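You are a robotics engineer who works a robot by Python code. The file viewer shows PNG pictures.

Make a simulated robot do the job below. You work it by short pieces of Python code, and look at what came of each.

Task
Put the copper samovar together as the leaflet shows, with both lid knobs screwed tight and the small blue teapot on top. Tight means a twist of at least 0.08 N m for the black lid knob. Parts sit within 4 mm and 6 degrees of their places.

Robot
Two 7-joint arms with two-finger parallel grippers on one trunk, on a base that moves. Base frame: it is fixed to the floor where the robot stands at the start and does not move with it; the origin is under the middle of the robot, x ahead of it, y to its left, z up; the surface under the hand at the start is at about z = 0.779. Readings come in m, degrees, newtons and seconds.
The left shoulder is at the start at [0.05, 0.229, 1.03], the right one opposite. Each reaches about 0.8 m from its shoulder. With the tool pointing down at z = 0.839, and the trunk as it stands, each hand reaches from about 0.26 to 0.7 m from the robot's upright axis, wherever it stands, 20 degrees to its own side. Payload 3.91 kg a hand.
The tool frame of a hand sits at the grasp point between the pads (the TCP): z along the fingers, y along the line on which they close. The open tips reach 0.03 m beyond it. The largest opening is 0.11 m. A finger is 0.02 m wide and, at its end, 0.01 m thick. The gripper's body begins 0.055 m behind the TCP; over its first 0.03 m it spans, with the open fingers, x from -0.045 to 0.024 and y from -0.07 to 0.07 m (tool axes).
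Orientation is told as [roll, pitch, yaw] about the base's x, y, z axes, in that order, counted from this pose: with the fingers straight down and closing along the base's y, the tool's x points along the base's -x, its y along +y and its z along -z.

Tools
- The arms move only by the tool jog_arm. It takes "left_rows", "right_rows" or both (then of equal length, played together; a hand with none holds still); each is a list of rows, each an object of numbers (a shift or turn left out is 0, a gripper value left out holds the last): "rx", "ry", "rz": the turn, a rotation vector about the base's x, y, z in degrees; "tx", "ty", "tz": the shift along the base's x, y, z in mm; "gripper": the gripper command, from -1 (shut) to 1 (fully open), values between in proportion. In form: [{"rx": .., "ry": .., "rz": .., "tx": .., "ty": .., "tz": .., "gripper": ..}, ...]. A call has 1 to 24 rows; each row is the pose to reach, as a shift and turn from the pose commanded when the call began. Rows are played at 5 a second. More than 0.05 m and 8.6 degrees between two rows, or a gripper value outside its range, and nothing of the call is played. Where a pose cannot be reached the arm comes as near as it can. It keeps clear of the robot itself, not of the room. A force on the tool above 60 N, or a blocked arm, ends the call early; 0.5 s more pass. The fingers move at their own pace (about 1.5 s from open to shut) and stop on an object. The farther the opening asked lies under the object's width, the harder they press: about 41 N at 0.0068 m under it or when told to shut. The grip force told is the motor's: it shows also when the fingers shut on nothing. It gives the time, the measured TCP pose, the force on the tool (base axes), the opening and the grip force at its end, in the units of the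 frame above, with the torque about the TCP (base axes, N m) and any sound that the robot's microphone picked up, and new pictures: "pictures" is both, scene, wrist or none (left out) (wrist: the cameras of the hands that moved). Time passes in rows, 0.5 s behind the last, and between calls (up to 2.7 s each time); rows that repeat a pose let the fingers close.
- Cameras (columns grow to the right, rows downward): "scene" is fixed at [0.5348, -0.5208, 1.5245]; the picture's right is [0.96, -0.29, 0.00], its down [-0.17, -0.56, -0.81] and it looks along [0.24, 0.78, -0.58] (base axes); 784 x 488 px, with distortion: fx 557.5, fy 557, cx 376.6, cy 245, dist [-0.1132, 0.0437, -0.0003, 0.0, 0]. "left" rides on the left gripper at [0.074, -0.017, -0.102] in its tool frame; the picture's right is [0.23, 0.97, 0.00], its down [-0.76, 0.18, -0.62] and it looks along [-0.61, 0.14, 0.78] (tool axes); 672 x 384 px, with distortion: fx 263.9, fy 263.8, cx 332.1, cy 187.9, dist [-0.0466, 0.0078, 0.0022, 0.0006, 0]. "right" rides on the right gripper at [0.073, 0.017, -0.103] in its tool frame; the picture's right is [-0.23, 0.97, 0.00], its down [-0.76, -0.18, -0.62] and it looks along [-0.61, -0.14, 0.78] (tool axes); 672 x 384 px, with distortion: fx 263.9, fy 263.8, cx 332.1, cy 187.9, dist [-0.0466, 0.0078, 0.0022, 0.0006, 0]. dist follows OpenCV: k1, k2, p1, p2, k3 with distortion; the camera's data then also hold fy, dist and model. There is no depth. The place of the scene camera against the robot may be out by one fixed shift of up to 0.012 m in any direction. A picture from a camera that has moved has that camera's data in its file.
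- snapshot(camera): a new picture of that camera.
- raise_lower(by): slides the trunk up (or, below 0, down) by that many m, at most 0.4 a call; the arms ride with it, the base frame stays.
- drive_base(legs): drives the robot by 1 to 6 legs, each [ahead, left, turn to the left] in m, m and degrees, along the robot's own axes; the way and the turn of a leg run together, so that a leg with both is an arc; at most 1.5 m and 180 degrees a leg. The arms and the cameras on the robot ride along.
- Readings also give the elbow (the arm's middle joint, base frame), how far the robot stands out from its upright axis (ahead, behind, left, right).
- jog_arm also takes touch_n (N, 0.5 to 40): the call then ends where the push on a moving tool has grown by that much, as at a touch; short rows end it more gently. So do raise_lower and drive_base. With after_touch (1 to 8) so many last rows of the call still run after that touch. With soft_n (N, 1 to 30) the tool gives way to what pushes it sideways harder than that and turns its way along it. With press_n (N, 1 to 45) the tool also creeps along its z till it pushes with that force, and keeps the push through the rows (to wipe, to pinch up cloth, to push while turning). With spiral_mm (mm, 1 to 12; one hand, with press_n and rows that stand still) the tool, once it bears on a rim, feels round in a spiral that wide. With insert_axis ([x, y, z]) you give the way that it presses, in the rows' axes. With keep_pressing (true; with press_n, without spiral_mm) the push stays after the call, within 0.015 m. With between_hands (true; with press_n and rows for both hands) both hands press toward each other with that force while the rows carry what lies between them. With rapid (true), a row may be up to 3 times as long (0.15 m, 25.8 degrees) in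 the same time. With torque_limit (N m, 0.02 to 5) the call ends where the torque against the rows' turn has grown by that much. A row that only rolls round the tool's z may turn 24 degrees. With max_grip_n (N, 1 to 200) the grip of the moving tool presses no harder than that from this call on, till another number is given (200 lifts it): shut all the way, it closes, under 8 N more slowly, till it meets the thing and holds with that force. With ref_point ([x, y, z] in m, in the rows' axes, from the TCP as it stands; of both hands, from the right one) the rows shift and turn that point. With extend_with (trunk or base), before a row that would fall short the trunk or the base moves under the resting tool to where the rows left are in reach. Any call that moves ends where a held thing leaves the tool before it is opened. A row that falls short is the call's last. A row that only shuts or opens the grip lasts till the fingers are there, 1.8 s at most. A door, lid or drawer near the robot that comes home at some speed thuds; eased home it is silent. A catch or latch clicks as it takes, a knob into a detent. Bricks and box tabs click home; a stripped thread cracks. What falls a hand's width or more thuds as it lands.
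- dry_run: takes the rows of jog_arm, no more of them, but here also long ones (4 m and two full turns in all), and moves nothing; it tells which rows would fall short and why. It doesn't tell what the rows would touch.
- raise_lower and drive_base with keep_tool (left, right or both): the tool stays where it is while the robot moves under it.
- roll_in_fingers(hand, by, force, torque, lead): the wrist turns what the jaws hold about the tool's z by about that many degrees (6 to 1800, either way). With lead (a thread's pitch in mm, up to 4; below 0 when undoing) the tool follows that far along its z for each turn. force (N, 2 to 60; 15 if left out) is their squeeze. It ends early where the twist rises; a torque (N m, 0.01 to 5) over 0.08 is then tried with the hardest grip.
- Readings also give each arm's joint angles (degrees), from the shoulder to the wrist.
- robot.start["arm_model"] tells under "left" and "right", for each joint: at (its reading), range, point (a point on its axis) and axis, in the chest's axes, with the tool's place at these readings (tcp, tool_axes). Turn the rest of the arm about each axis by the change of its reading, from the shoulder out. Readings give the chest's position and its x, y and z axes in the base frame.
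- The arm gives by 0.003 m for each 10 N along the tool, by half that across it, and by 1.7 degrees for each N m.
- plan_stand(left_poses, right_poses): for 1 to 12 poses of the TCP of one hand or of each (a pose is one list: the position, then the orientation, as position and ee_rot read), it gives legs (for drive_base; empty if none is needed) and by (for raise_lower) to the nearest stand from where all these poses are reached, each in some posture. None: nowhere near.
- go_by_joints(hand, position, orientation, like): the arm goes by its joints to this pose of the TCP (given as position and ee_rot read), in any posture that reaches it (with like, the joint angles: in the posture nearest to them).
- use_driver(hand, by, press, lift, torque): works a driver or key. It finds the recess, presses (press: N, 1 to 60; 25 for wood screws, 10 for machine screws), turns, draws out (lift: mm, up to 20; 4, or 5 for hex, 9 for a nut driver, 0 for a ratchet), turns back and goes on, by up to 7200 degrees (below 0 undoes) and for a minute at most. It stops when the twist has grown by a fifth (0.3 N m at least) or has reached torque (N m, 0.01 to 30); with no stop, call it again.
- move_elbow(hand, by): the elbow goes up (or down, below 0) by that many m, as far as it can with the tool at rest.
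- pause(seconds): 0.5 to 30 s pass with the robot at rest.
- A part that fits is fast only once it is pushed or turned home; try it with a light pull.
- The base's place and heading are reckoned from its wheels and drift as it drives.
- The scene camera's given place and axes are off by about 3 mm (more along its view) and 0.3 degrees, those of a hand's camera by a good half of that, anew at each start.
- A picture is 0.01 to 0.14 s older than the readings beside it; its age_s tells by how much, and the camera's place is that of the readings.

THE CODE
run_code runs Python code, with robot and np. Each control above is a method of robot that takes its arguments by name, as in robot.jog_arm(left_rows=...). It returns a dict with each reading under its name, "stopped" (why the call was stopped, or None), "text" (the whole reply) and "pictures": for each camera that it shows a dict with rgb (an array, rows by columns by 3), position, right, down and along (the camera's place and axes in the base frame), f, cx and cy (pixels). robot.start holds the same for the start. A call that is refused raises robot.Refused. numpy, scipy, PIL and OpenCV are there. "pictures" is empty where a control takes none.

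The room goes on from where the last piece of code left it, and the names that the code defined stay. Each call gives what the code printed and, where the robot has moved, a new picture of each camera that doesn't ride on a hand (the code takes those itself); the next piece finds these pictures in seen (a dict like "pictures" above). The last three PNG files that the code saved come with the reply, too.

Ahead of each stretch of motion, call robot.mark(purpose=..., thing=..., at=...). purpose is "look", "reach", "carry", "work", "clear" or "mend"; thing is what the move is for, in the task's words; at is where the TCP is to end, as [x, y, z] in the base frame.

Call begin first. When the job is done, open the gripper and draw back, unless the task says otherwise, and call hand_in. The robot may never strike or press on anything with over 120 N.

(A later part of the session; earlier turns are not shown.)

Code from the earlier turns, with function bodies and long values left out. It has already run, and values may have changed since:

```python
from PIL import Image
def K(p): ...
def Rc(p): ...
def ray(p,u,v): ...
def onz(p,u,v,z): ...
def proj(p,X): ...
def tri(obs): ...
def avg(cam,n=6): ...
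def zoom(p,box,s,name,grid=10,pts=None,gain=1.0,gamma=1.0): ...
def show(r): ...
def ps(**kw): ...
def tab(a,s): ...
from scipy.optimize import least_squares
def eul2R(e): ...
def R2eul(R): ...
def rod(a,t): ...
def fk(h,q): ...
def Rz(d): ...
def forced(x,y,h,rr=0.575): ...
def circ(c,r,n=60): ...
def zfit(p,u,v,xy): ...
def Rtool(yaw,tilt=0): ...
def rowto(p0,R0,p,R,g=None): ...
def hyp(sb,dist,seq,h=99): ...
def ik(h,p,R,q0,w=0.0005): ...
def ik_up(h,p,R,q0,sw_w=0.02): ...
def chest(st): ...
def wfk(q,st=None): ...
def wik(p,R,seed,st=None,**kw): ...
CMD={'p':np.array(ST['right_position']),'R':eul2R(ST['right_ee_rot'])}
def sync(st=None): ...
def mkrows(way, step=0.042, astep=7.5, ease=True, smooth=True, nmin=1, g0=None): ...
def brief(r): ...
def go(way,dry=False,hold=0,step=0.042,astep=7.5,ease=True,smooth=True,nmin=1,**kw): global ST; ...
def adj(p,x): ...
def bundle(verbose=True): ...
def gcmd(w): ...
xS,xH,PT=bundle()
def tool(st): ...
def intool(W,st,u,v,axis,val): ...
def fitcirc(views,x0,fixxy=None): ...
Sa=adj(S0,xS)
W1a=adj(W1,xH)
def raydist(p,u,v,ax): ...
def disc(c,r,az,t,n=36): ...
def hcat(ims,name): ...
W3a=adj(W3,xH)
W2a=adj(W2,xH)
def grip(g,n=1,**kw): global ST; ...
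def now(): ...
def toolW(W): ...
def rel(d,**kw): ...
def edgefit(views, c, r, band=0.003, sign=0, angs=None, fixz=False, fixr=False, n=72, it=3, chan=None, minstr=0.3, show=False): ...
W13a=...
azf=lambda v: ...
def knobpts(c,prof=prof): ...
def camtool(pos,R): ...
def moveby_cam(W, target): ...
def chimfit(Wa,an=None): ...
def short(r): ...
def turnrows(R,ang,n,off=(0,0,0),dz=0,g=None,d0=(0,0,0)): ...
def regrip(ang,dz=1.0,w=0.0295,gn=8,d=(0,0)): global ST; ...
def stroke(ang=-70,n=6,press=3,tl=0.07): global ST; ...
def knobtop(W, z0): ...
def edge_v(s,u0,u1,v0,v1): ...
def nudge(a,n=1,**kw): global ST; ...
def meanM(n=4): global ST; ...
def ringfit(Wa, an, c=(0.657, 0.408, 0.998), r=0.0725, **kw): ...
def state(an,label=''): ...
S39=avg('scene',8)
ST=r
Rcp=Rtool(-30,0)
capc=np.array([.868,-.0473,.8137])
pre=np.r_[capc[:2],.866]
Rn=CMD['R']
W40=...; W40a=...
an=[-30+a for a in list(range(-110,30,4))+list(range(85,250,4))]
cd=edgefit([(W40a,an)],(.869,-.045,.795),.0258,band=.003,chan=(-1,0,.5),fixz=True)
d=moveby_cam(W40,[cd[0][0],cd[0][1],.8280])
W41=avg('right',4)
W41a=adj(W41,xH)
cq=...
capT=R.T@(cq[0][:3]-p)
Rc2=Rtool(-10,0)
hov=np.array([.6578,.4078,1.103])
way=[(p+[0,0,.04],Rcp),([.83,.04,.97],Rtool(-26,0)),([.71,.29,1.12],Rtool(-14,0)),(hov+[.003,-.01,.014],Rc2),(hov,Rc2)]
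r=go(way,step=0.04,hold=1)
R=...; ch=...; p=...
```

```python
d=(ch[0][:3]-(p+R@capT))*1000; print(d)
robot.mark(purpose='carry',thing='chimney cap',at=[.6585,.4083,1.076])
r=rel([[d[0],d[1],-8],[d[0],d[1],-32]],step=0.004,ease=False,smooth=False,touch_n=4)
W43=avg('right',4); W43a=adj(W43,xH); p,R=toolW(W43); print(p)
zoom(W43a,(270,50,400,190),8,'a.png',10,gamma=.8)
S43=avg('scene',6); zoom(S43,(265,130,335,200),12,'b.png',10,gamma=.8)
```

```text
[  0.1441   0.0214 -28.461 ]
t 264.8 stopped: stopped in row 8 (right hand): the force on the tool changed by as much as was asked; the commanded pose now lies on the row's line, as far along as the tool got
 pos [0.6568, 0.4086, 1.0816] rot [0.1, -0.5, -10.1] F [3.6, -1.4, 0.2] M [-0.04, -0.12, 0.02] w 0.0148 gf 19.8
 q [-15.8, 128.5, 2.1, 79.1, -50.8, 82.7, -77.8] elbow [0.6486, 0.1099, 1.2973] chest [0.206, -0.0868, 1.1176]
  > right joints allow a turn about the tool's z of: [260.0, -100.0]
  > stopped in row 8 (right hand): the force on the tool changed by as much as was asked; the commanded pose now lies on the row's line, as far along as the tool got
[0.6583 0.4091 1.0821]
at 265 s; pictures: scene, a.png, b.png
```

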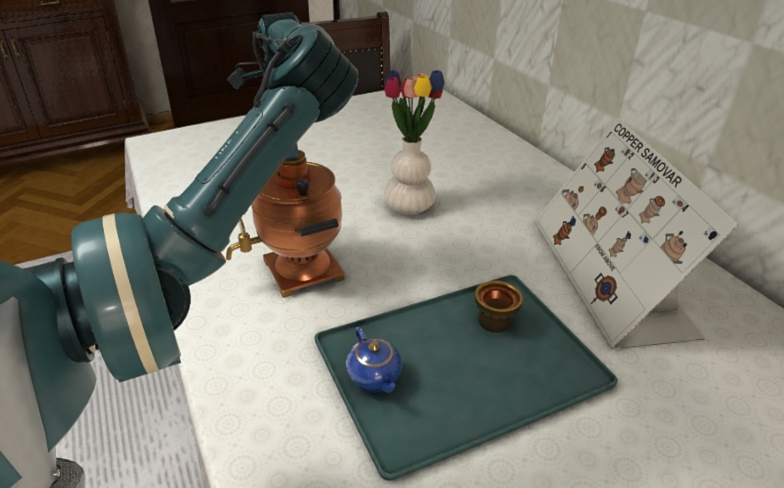

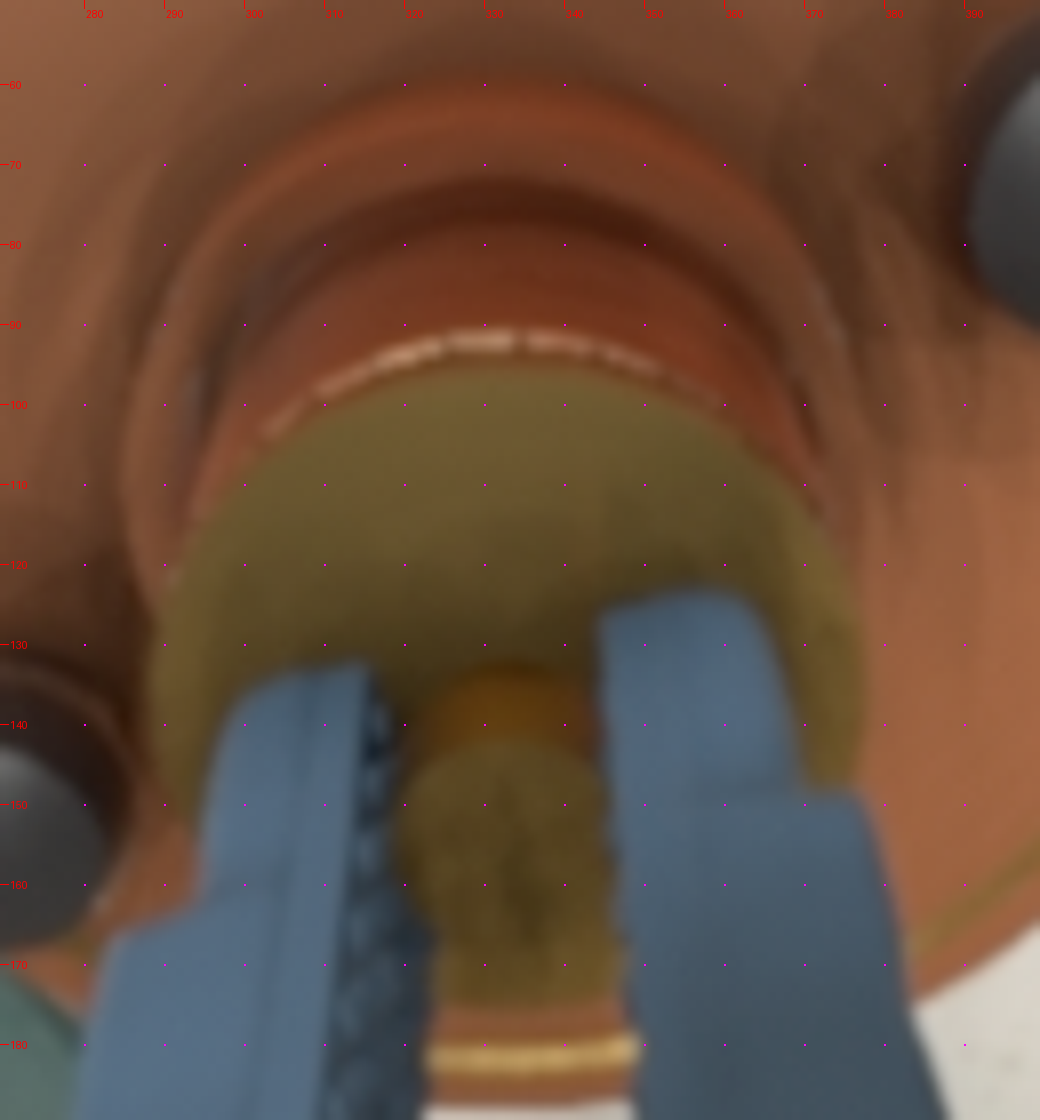

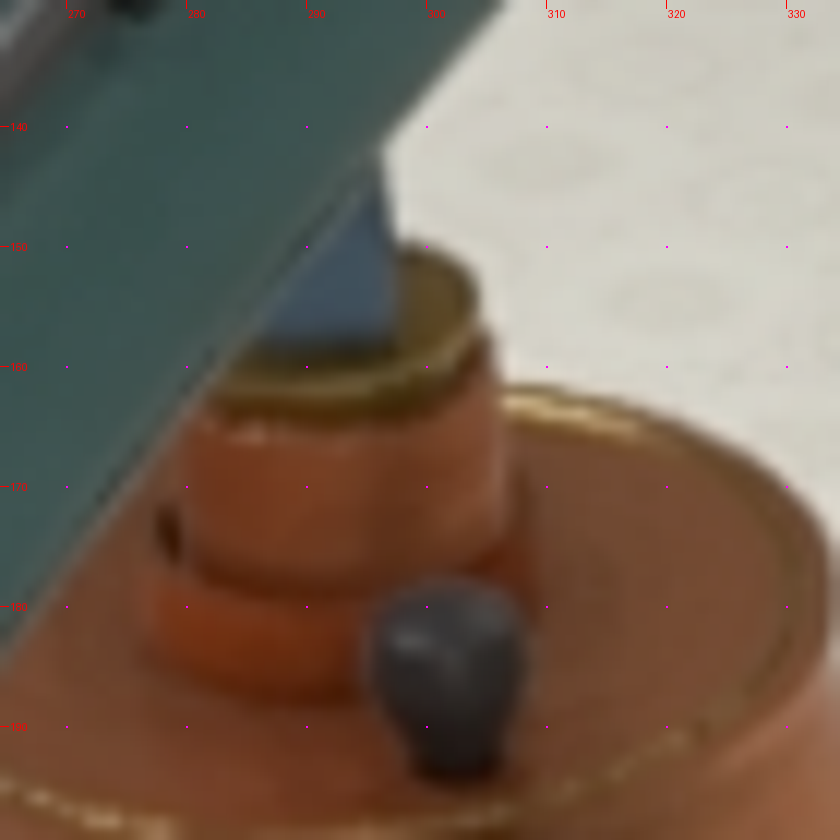

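```python
robot.mark(purpose='work',thing='chimney cap',at=[.658,.408,1.076])
r=rel([[1.3,-.5,-.5],[1.3,-.5,-10]],step=0.002,ease=False,smooth=False,touch_n=6)
W44=avg('right',4); W44a=adj(W44,xH); p,R=toolW(W44); print(p)
zoom(W44a,(270,50,400,190),8,'a.png',10,gamma=.8)
S44=avg('scene',6); zoom(S44,(265,130,335,200),12,'b.png',10,gamma=.8)
```

```text
t 266.3 stopped: None
 pos [0.6582, 0.4083, 1.0757] rot [0.3, -0.1, -10.0] F [0.4, 0.6, 4.9] M [-0.07, -0.08, -0.02] w 0.0148 gf 19.7
 q [-15.7, 127.8, 1.8, 79.8, -51.1, 81.9, -77.7] elbow [0.6509, 0.1075, 1.2949] chest [0.2056, -0.0869, 1.1177]
  > right joints allow a turn about the tool's z of: [260.0, -100.0]
[0.6577 0.4081 1.076 ]
at 266 s; pictures: scene, a.png, b.png
```

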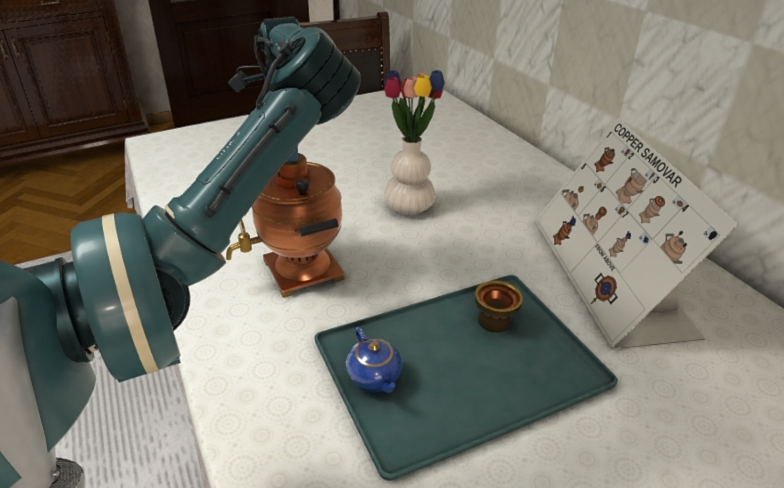

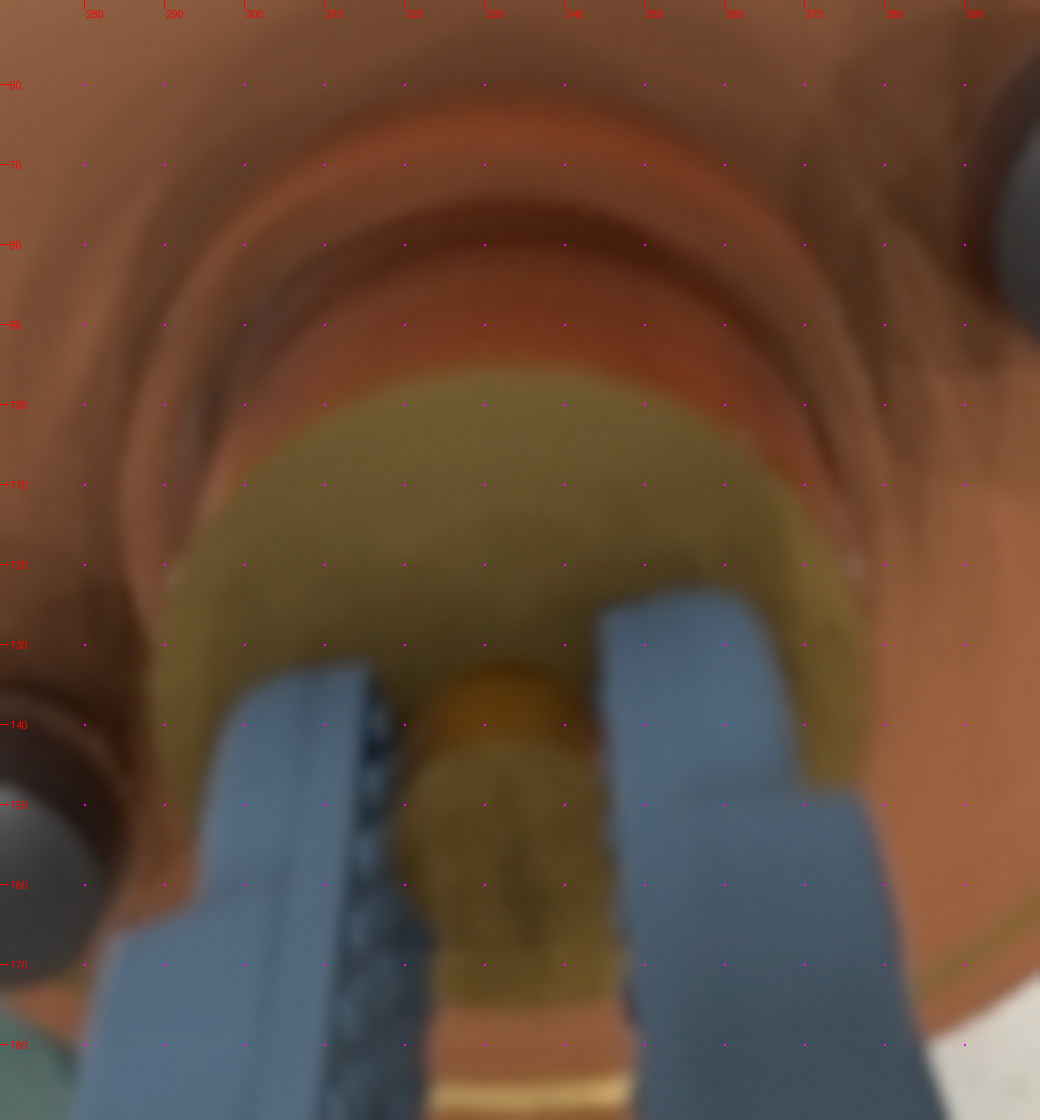

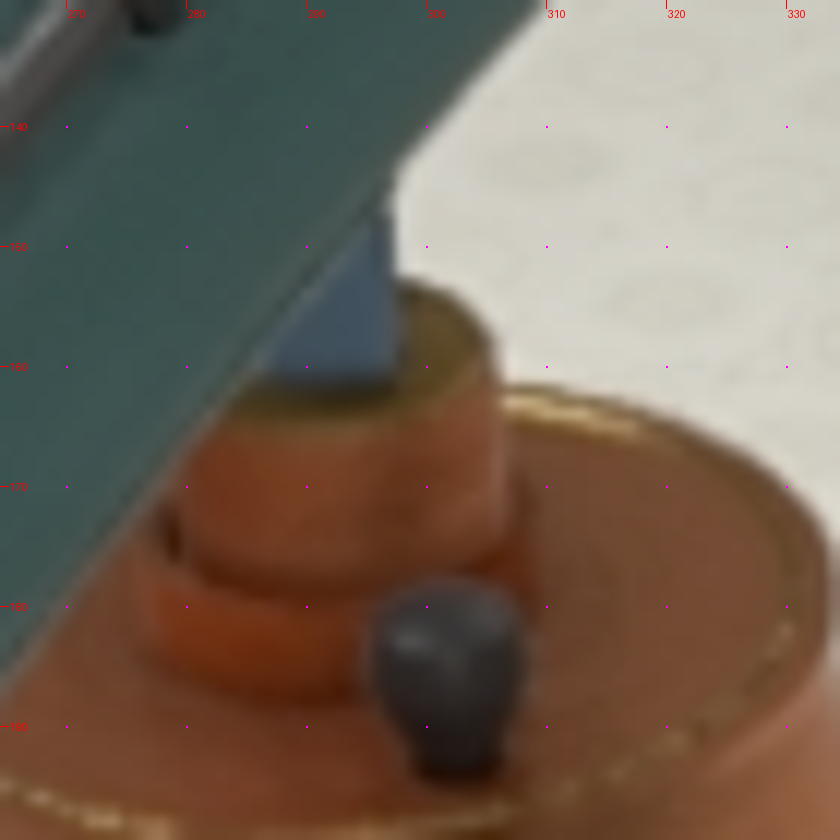

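```python
c0=fitcirc([(W2a,[(284.7,80),(334.7,78),(308,99.3),(291,92),(327,92)]),(W3a,[(170,135),(282.5,137),(228,163),(190,156),(265,157)]),(Sa,[(517.2,304),(566,311),(538,291.3),(524,294.5),(556,296.5)]),(W1a,[(42,145),(97.5,158),(82,167.3),(58,161)])],[1.031,.089,.844,.042]); print(c0)
S44a=adj(S44,xS)
c1=fitcirc([(S44a,[(476,294),(522.7,300),(496,281.5),(482,285),(514,286.5)])],[.975,.135,.844,.042]); 
X=np.array([onz(S44a,u,v,c0[0][2]) for u,v in [(476,294),(522.7,300),(496,281.5),(482,285),(514,286.5)]])
s=least_squares(lambda y:np.hypot(X[:,0]-y[0],X[:,1]-y[1])-c0[0][3],[.975,.135]); crown=np.r_[s.x,c0[0][2]]; print(crown,s.fun)
cprof=[(c0[0][3],0),(c0[0][3],-.007),(.0318,-.035),(.0318,-.061)]
hcat([zoom(S44a,(465,270,535,340),9,None,10,gamma=.7,pts=proj(S44a,knobpts(crown,cprof))),zoom(W3a,(160,45,295,175),6,None,10,gamma=.6,pts=proj(W3a,knobpts(c0[0],cprof)))],'a.png')
```

```text
(array([1.0316, 0.09  , 0.8474, 0.0432]), array([ 0.4, -0.1,  0.1, -0.8, -2.6, -1.6,  1.4,  2.7,  1.8,  1.6, -0.1,  0.1, -0.9, -1.9,  0. , -1.2,  3.8, -2. , -0.5]))
[0.9719 0.1373 0.8474] [-0.0008 -0.0012  0.0002 -0.0005  0.0001]
at 266 s; pictures: a.png
```

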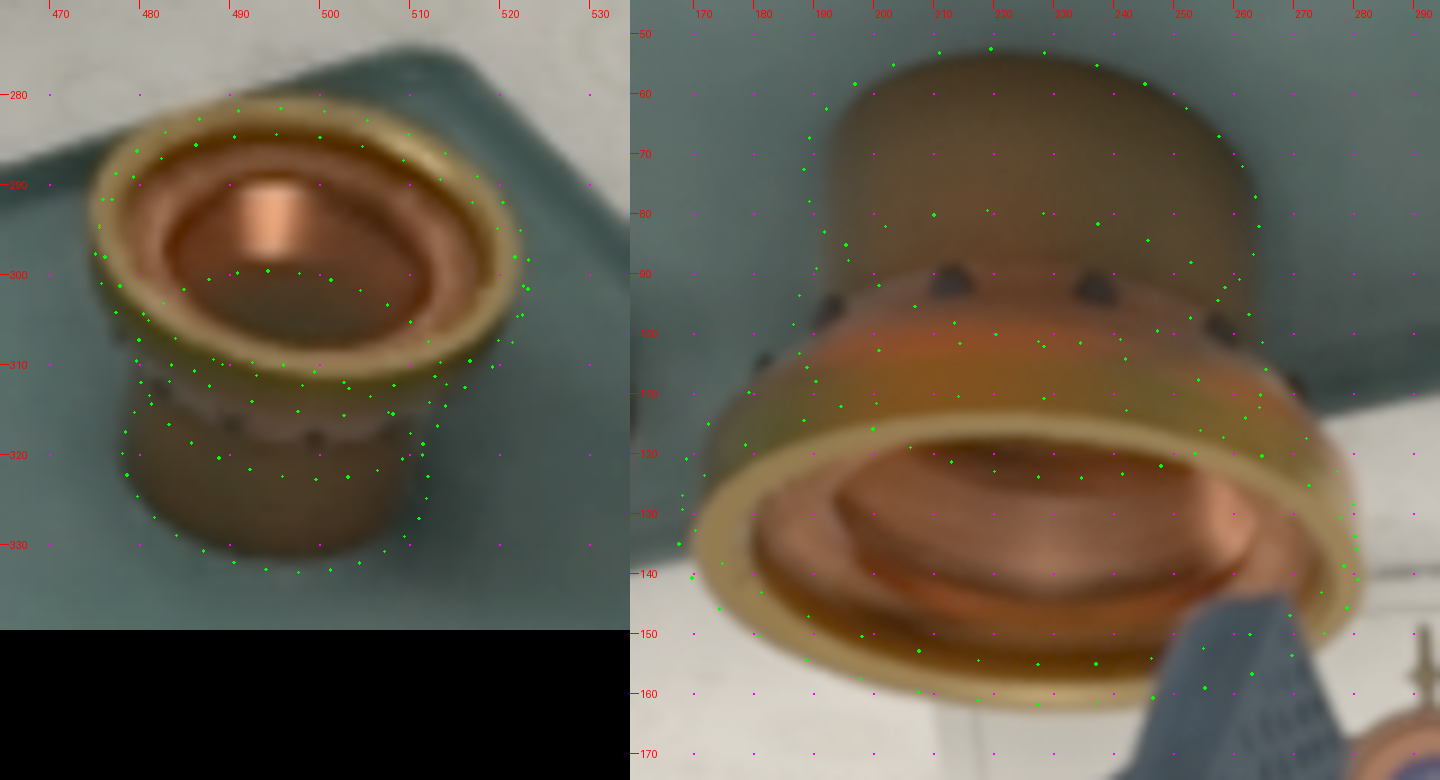

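```python
robot.mark(purpose='clear',thing='chimney cap',at=[.658,.408,1.11])
r=robot.jog_arm(right_rows=[dict(tz=3.0),dict(tz=3.0,gripper=gcmd(.028))]); ST=r; short(r); sync()
Rcr=Rtool(-5,0); pre=np.array([.973,.1395,.900])
p=CMD['p']; Rn=CMD['R']
way=[(p+[0,0,.028],Rn),([.72,.36,1.115],Rn,gcmd(.06)),([.95,.16,.96],Rcr,gcmd(.104)),(pre+[0,0,.018],Rcr),(pre,Rcr)]
robot.mark(purpose='reach',thing='crown',at=list(map(float,pre)))
r=go(way,step=0.04,hold=1)
if r:
    W45=avg('right',6); ST45=ST; S45=avg('scene',8); W45a=adj(W45,xH); print(toolW(W45)[0])
    Image.fromarray(W45['rgb']).resize((1344,768),Image.BICUBIC).save('r.png')
    zoom(S45,(240,130,350,240),8,'b.png',10)
```

```text
267.0 [0.6589, 0.409, 1.0756] [0.2, -0.1, -10.0] F [0.0, -0.4, -0.7] M [0.0, 0.0, -0.03] w 0.0277 0.0 []
t 270.3 stopped: None
 pos [0.9718, 0.1365, 0.9016] rot [-0.2, 0.1, -5.5] F [-0.7, 0.5, 0.6] M [-0.02, -0.04, -0.03] w 0.1037 gf 0.1
 q [46.7, 110.1, -86.7, 51.7, -54.0, 71.2, -139.5] elbow [0.7254, -0.0153, 1.1786] chest [0.2061, -0.087, 1.1175]
  > right joints allow a turn about the tool's z of: [340.0, -30.0]
[0.9719 0.1364 0.9023]
at 270 s; pictures: scene, r.png, b.png
```

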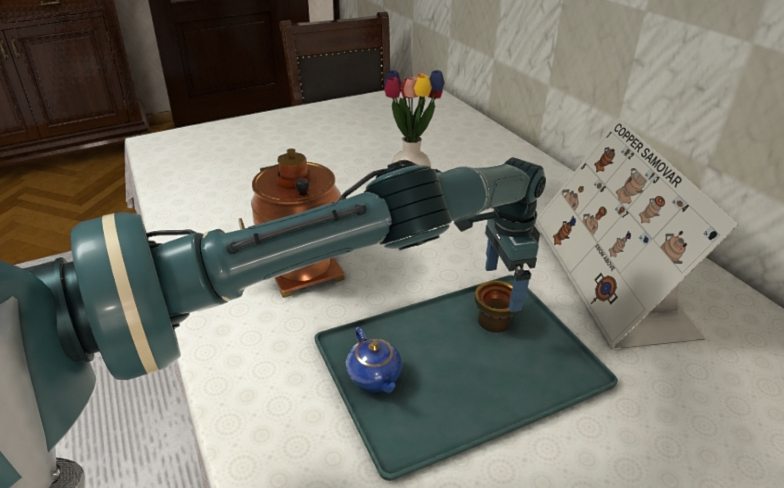

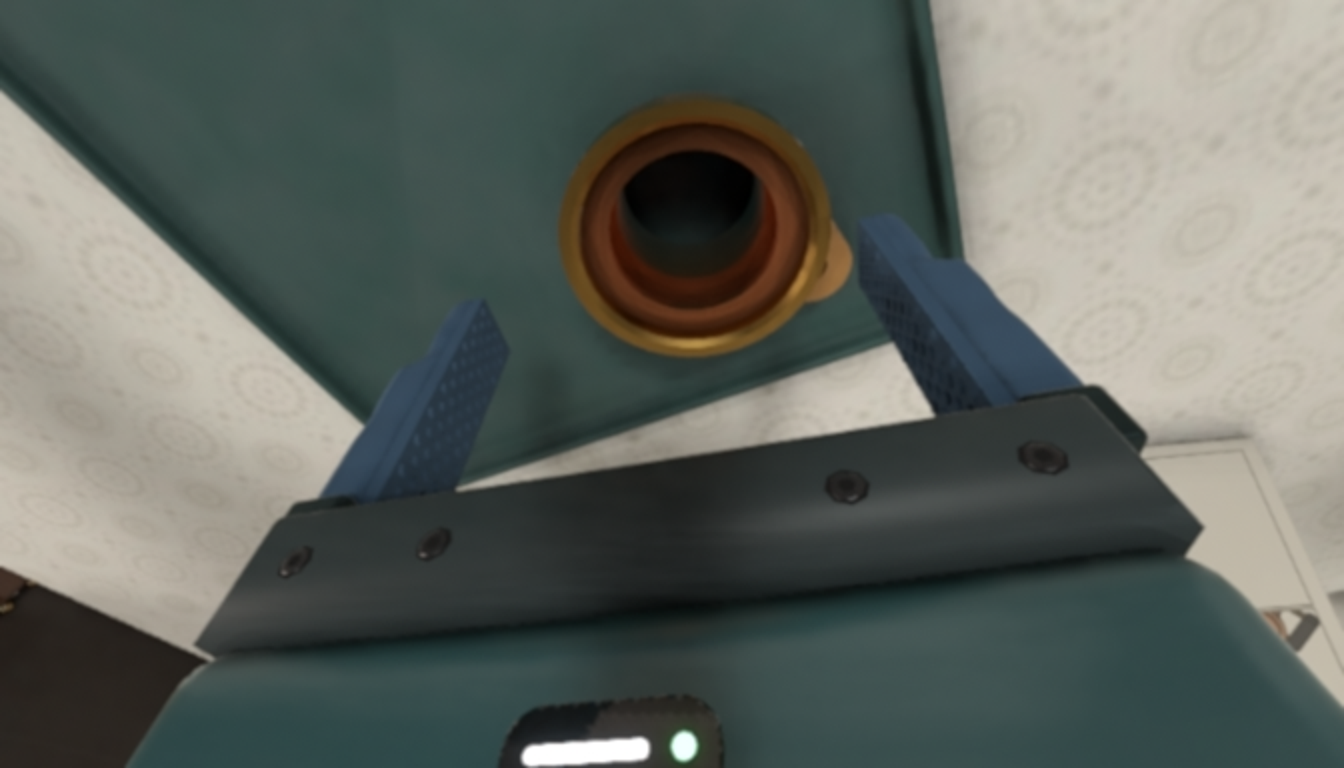

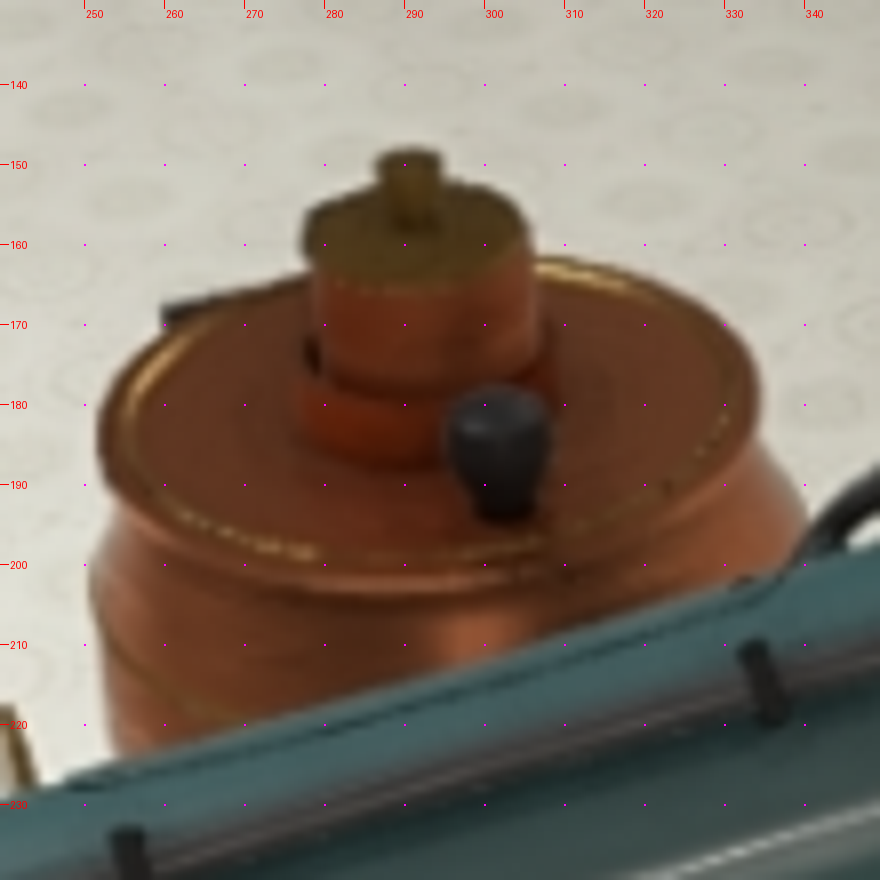

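```python
an=[-5+a for a in list(range(-95,20,4))+list(range(80,112,4))]
cr=edgefit([(W45a,an),(S44a,list(range(-20,170,4)))],(.973,.144,.846),.043,band=.005,chan=(-1,0,.5)); print(cr)
ci=edgefit([(W45a,[-5+a for a in range(110,250,4)])],(*cr[0][:2],cr[0][2]),.037,band=.003,chan=(1,1,0),fixz=True); print('band inner',ci)
cr=edgefit([(W45a,an)],tuple(cr[0][:3]),cr[0][3],band=.003,chan=(-1,0,.5),fixz=True); print(cr)
c=cr[0]
zoom(W45a,(270,35,430,190),7,'a.png',10,gamma=.6,pts=proj(W45a,np.r_[circ(c[:3],c[3],50),circ([c[0],c[1],.7833],.0277,40),circ([c[0],c[1],c[2]-.006],.029,40)]))
```

```text
(array([0.9757, 0.1435, 0.8433, 0.0447]), 0.33, [37, 40])
band inner (array([0.9749, 0.1436, 0.8433, 0.0375]), 0.02, [35])
(array([0.976 , 0.1435, 0.8433, 0.0445]), 0.04, [36])
at 270 s; pictures: a.png
```

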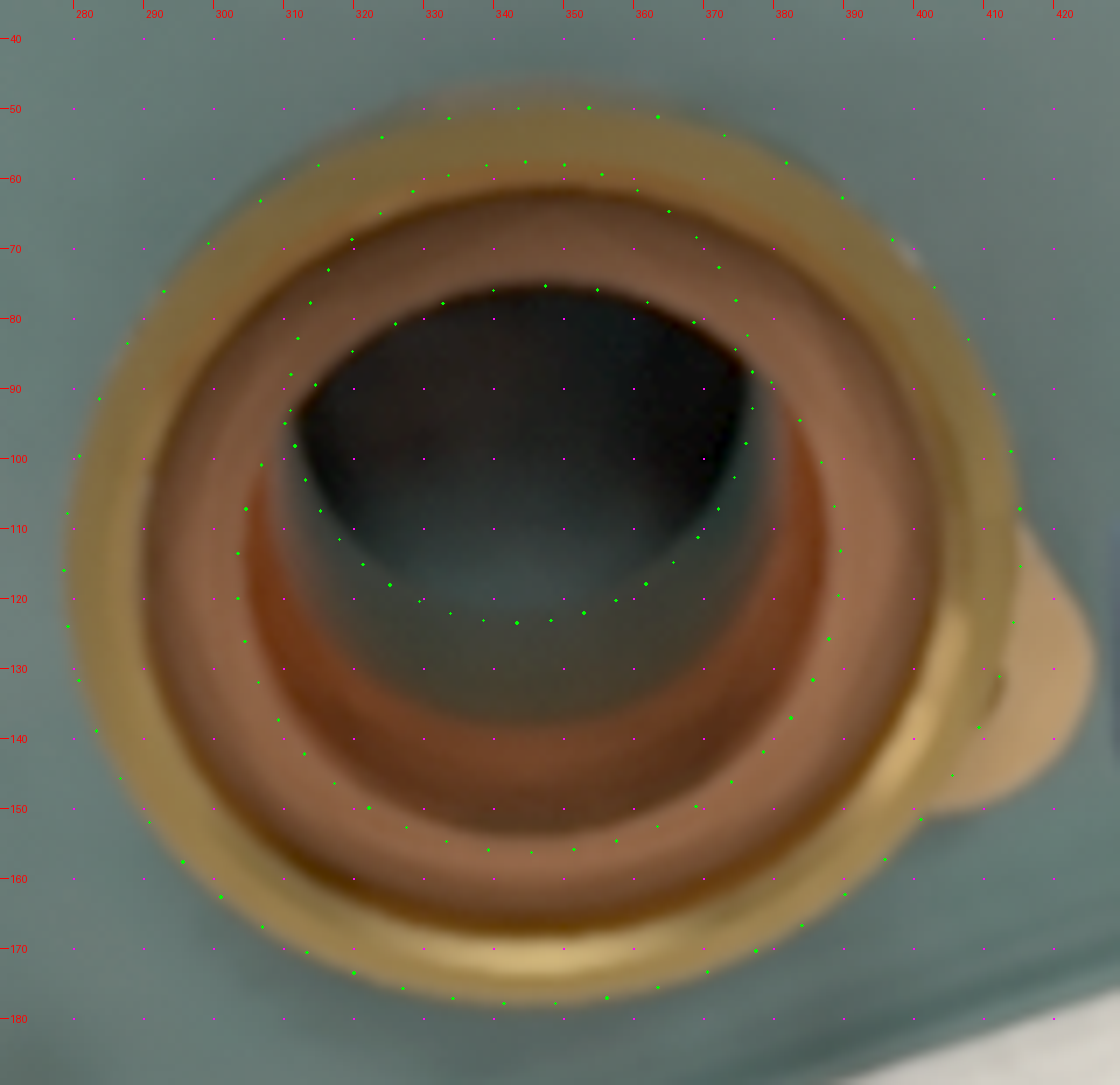

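```python
d=moveby_cam(W45,[.9752,.1435,.859]); d[1]-=1.0; d[2]+=0.5; print(d)
robot.mark(purpose='reach',thing='crown',at=[.9752,.1435,.859])
r=rel([[d[0],d[1],-14],d],step=0.011,smooth=False)
r=grip(-1,max_grip_n=25)
W46=avg('right',4); ST46=ST; W46a=adj(W46,xH); p,R=toolW(W46); print(p)
ci=edgefit([(W46a,[-5+a for a in list(range(110,250,4))+list(range(-50,40,4))])],(p[0],p[1],.845),.037,band=.003,chan=(1,1,0),fixz=True); print('band inner',ci,R.T@(ci[0][:3]-p))
zoom(W46a,(230,50,440,240),6,'a.png',10,gamma=.6,pts=proj(W46a,np.r_[circ(ci[0][:3],ci[0][3],50),circ([ci[0][0],ci[0][1],.7833],.0275,40)]))
```

```text
[  3.2642   6.1442 -42.8463]
t 272.0 stopped: None
 pos [0.9758, 0.1448, 0.8594] rot [-0.2, 0.0, -5.1] F [-0.8, 0.3, -0.1] M [0.04, 0.03, 0.04] w 0.1037 gf 0.0
 q [48.1, 104.3, -93.5, 46.8, -50.0, 67.2, -142.1] elbow [0.7312, 0.0064, 1.1537] chest [0.2061, -0.087, 1.1175]
  > right joints allow a turn about the tool's z of: [330.0, -30.0]
t 273.3 stopped: None
 pos [0.9759, 0.1448, 0.8594] rot [-0.2, 0.0, -5.1] F [0.5, 0.6, -0.1] M [0.03, -0.02, -0.01] w 0.0839 gf 24.1
 q [48.1, 104.3, -93.5, 46.8, -50.0, 67.2, -142.1] elbow [0.7312, 0.0064, 1.1537] chest [0.2062, -0.087, 1.1175]
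  > right_mean force: [-0.04, -0.15, -0.03]
  > right joints allow a turn about the tool's z of: [330.0, -30.0]
[0.9747 0.146  0.8581]
band inner (array([0.9724, 0.1458, 0.845 , 0.0369]), 0.02, [54]) [ 0.0023 -0.0004  0.0131]
at 273 s; pictures: scene, a.png
```

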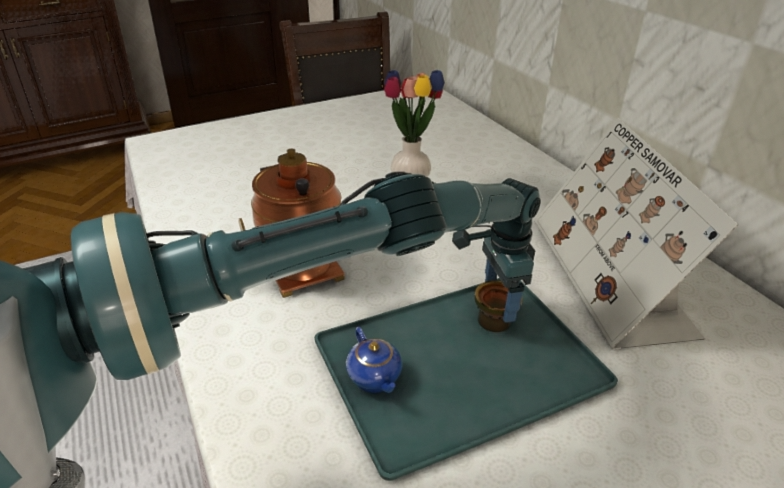

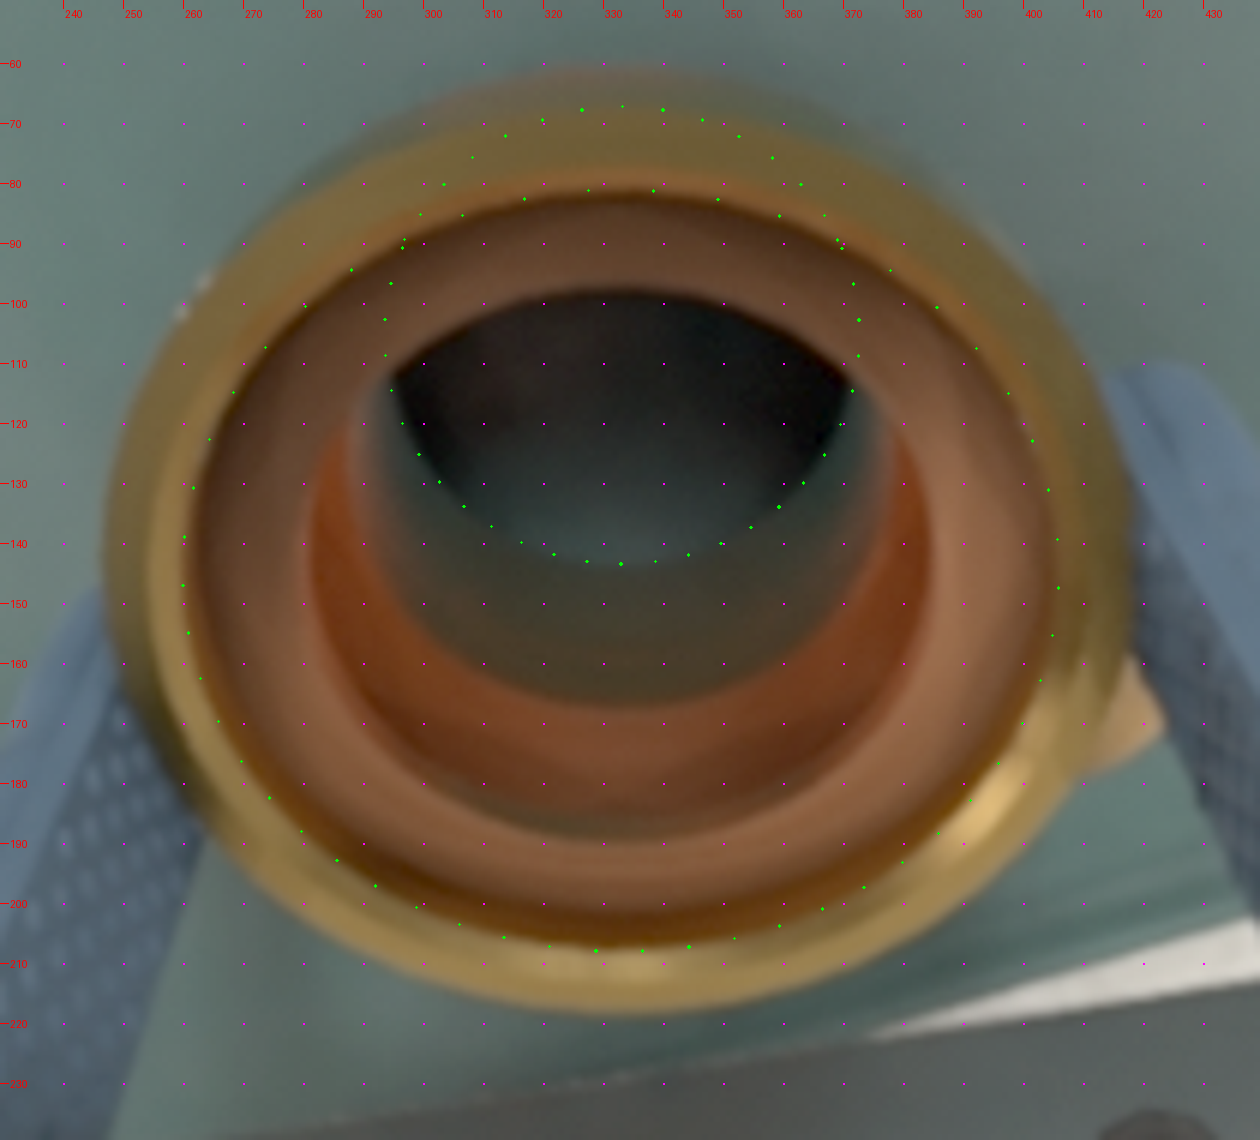

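```python
crT=np.array([.002,-.0005,.075])
Rc3=Rtool(5,0)
hov=np.array([.6578,.4078,1.147]); hov[:2]-=(Rc3@crT)[:2]
p=CMD['p']
way=[(p+[-.002,0,.05],Rcr),([.91,.18,1.02],Rcr),([.74,.33,1.17],Rtool(2,0)),(hov+[.01,-.01,.016],Rc3),(hov,Rc3)]
robot.mark(purpose='carry',thing='crown',at=list(map(float,hov)))
r=go(way,step=0.035,hold=1)
if r:
    W47=avg('right',6); ST47=ST; W47a=adj(W47,xH); p,R=toolW(W47); print(p)
    ci2=edgefit([(W47a,[5+a for a in list(range(110,250,4))+list(range(-50,40,4))])],(p[0]-.002,p[1],p[2]-.0131),.037,band=.003,chan=(1,1,0),fixz=True); print('band inner',ci2,R.T@(ci2[0][:3]-p))
    u=p+R@crT
    zoom(W47a,(230,0,440,240),5,'a.png',10,gamma=.6,pts=proj(W47a,np.r_[circ([.6578,.4078,1.042],.0257,50),circ(u,.0275,20)]))
    S47=avg('scene',6); zoom(S47,(255,100,345,205),9,'b.png',10,gamma=.8)
```

```text
t 277.5 stopped: None
 pos [0.6594, 0.4057, 1.1447] rot [-0.1, -0.3, 4.6] F [0.2, 0.5, -1.3] M [-0.03, -0.02, -0.01] w 0.0839 gf 24.0
 q [-15.0, 133.3, 3.5, 71.1, -46.0, 90.8, -96.6] elbow [0.6333, 0.1096, 1.3208] chest [0.205, -0.0879, 1.1168]
  > right joints allow a turn about the tool's z of: [280.0, -80.0]
[0.6579 0.408  1.1465]
band inner (array([0.6557, 0.4074, 1.1334, 0.037 ]), 0.03, [58]) [ 0.0023 -0.0004  0.0131]
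at 278 s; pictures: scene, a.png, b.png
```

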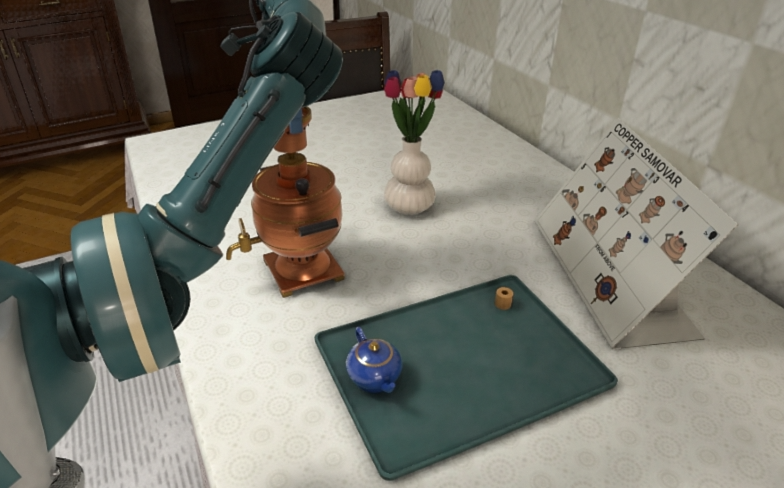

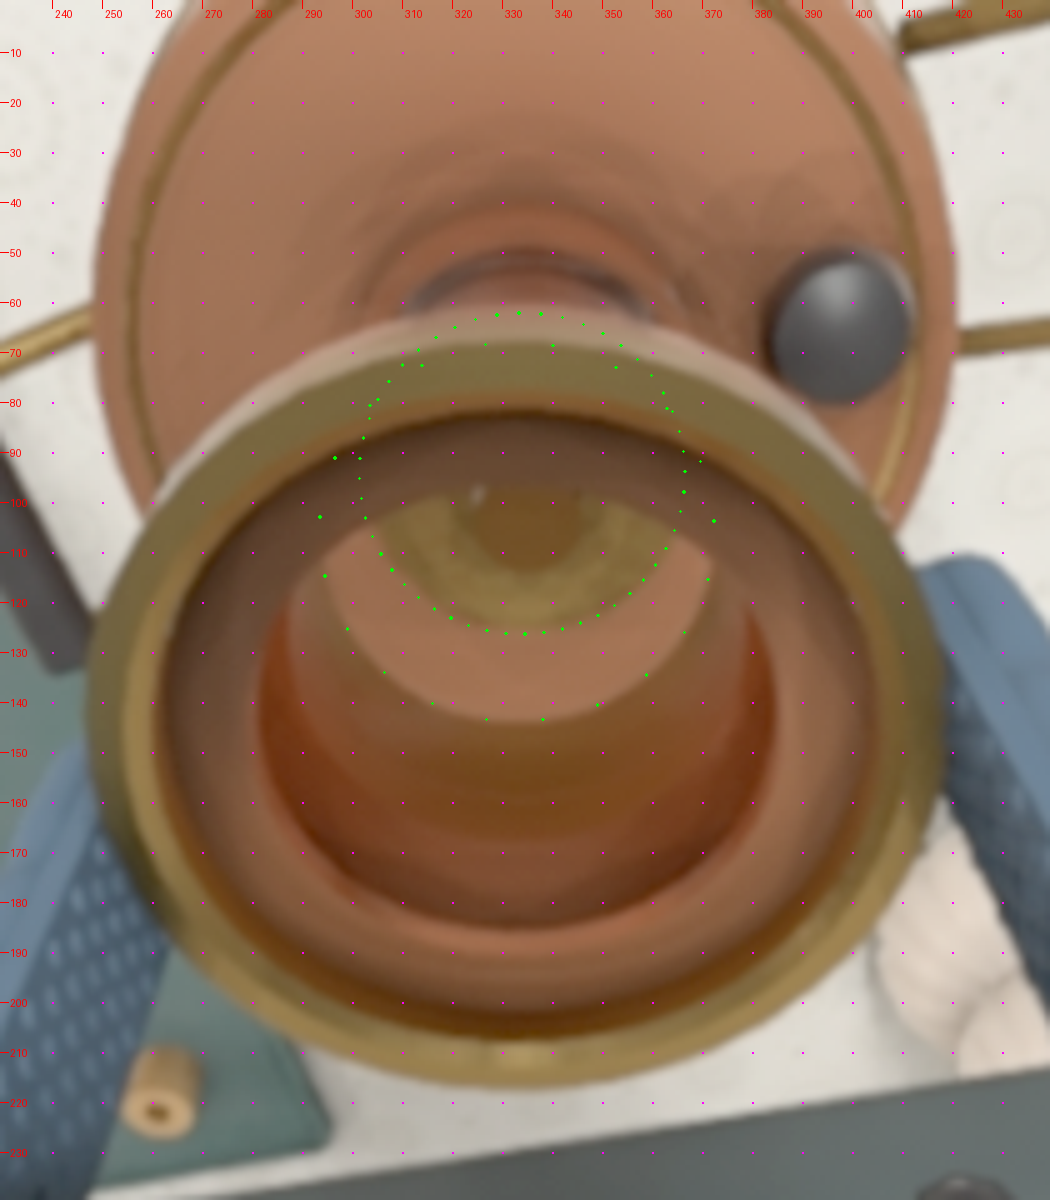

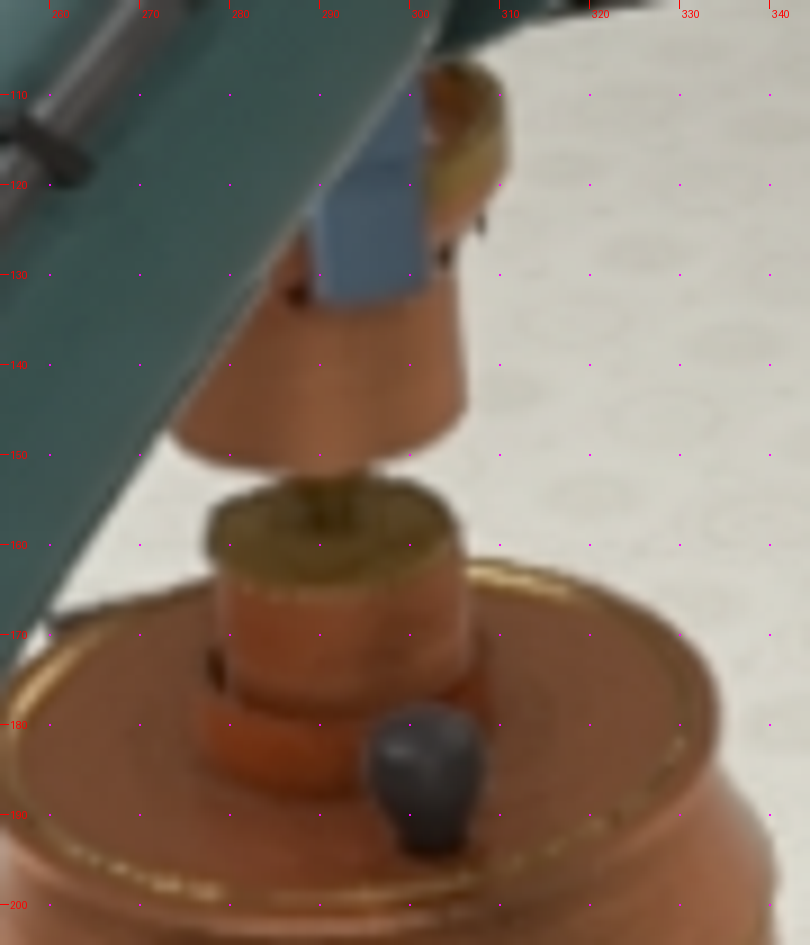

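```python
def capfit(Wa,yaw): return edgefit([(Wa,[yaw+a for a in range(-62,40,3)])],(.6578,.4078,1.042),.0257,band=.003,chan=(.3,-.3,1),fixz=True,fixr=True)
cf=capfit(W47a,5); d=(cf[0][:3]-u)*1000; print(cf,u,d)
robot.mark(purpose='carry',thing='crown',at=[.6598,.408,1.123])
r=rel([[d[0],d[1],-6],[d[0],d[1],-23]],step=0.006,smooth=False)
W48=avg('right',6); W48a=adj(W48,xH); p,R=toolW(W48); u=p+R@crT; cf=capfit(W48a,5); d=(cf[0][:3]-u)*1000; print(p,cf,d)
zoom(W48a,(280,85,390,160),10,'a.png',10,gamma=.8,pts=proj(W48a,np.r_[circ(cf[0][:3],.0257,50),circ(u,.0275,20)]))
S48=avg('scene',6); zoom(S48,(255,100,345,205),9,'b.png',10,gamma=.8)
```

```text
(array([0.6575, 0.4086, 1.042 , 0.0257]), 0.14, [34]) [0.6562 0.4072 1.0715] [  1.2406   1.4056 -29.5234]
t 278.8 stopped: None
 pos [0.6591, 0.4089, 1.1229] rot [-0.1, -0.3, 4.6] F [0.0, -0.7, -0.5] M [0.0, -0.01, -0.04] w 0.0839 gf 24.4
 q [-15.2, 131.8, 2.7, 73.8, -47.2, 87.8, -95.5] elbow [0.6385, 0.1088, 1.3107] chest [0.2051, -0.0878, 1.1167]
  > right joints allow a turn about the tool's z of: [280.0, -80.0]
[0.6587 0.4083 1.124 ] (array([0.6568, 0.4077, 1.042 , 0.0257]), 0.02, [34]) [-0.3024  0.3123 -6.9515]
at 279 s; pictures: scene, a.png, b.png
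```

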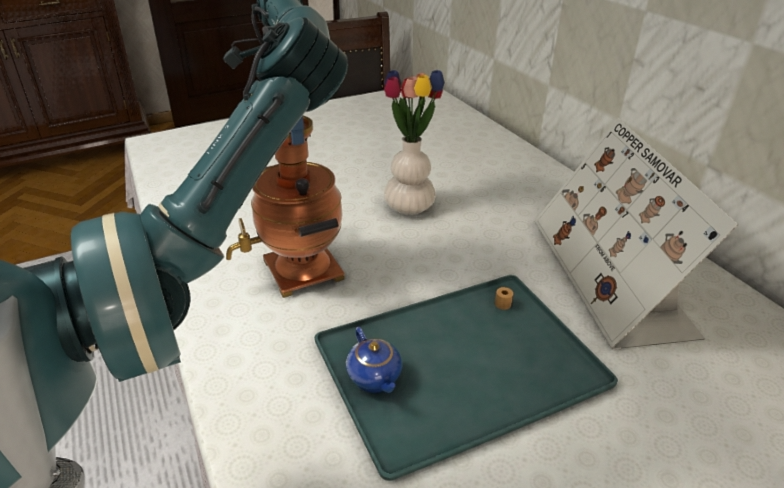

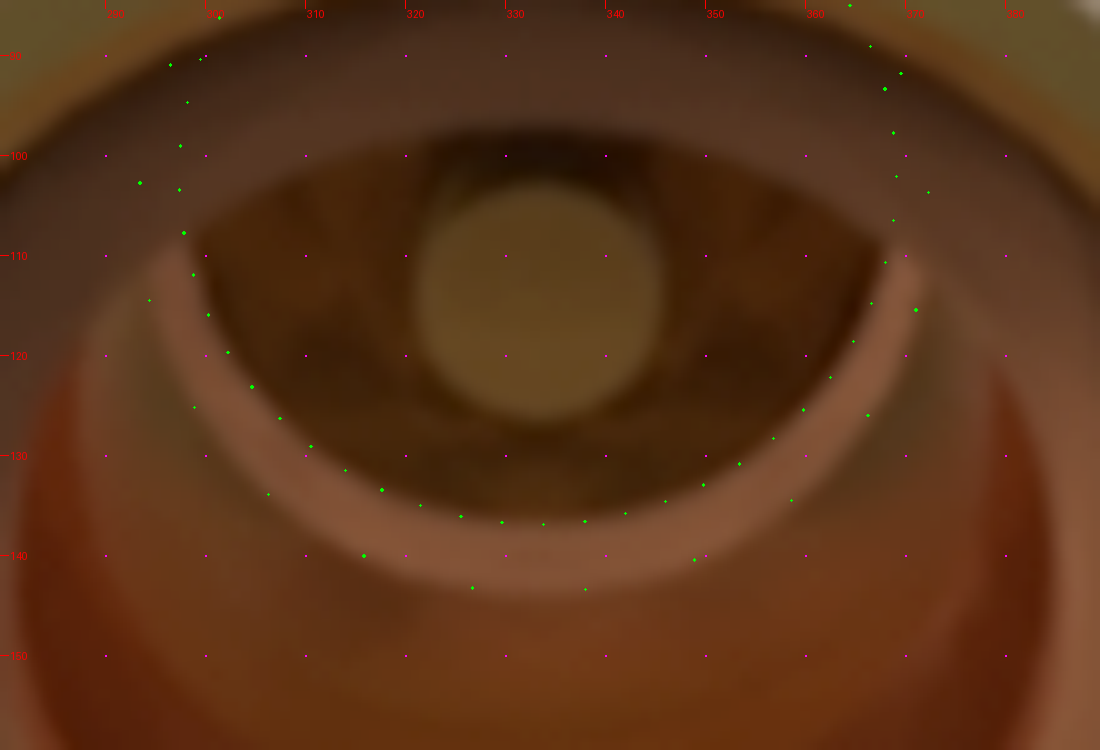

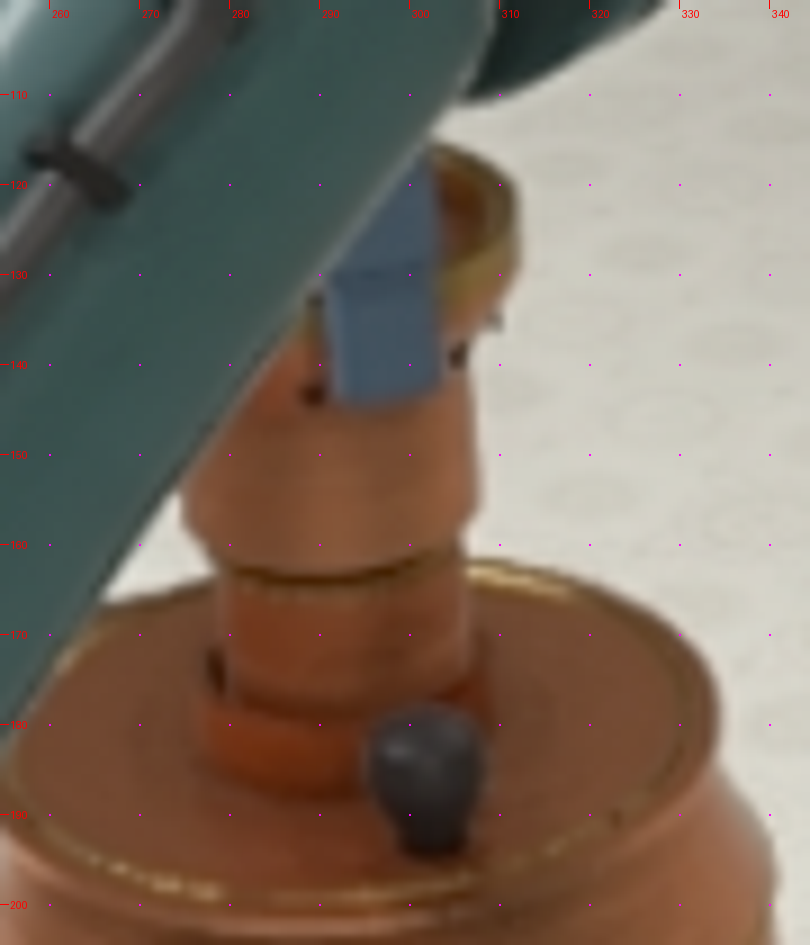

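```python
robot.mark(purpose='carry',thing='crown',at=[.6593,.409,1.087])
r=rel([[.3,0,-41]],step=0.004,ease=False,smooth=False,touch_n=4)
W49=avg('right',4); W49a=adj(W49,xH); p,R=toolW(W49); print(p)
zoom(W49a,(230,0,440,240),4,'a.png',10,gamma=.6)
S49=avg('scene',6); zoom(S49,(255,100,345,205),9,'b.png',10,gamma=.8)
```

```text
t 281.7 stopped: stopped in row 11 (right hand): the force on the tool changed by as much as was asked; the commanded pose now lies on the row's line, as far along as the tool got
 pos [0.6603, 0.4074, 1.0885] rot [-0.1, -0.3, 4.6] F [0.8, -0.1, 0.4] M [0.01, 0.06, 0.03] w 0.0839 gf 24.0
 q [-15.7, 129.4, 1.3, 77.9, -49.2, 83.2, -93.9] elbow [0.652, 0.1108, 1.3024] chest [0.205, -0.0879, 1.1167]
  > right joints allow a turn about the tool's z of: [280.0, -80.0]
  > stopped in row 11 (right hand): the force on the tool changed by as much as was asked; the commanded pose now lies on the row's line, as far along as the tool got
[0.6609 0.4077 1.0886]
at 282 s; pictures: scene, a.png, b.png
```

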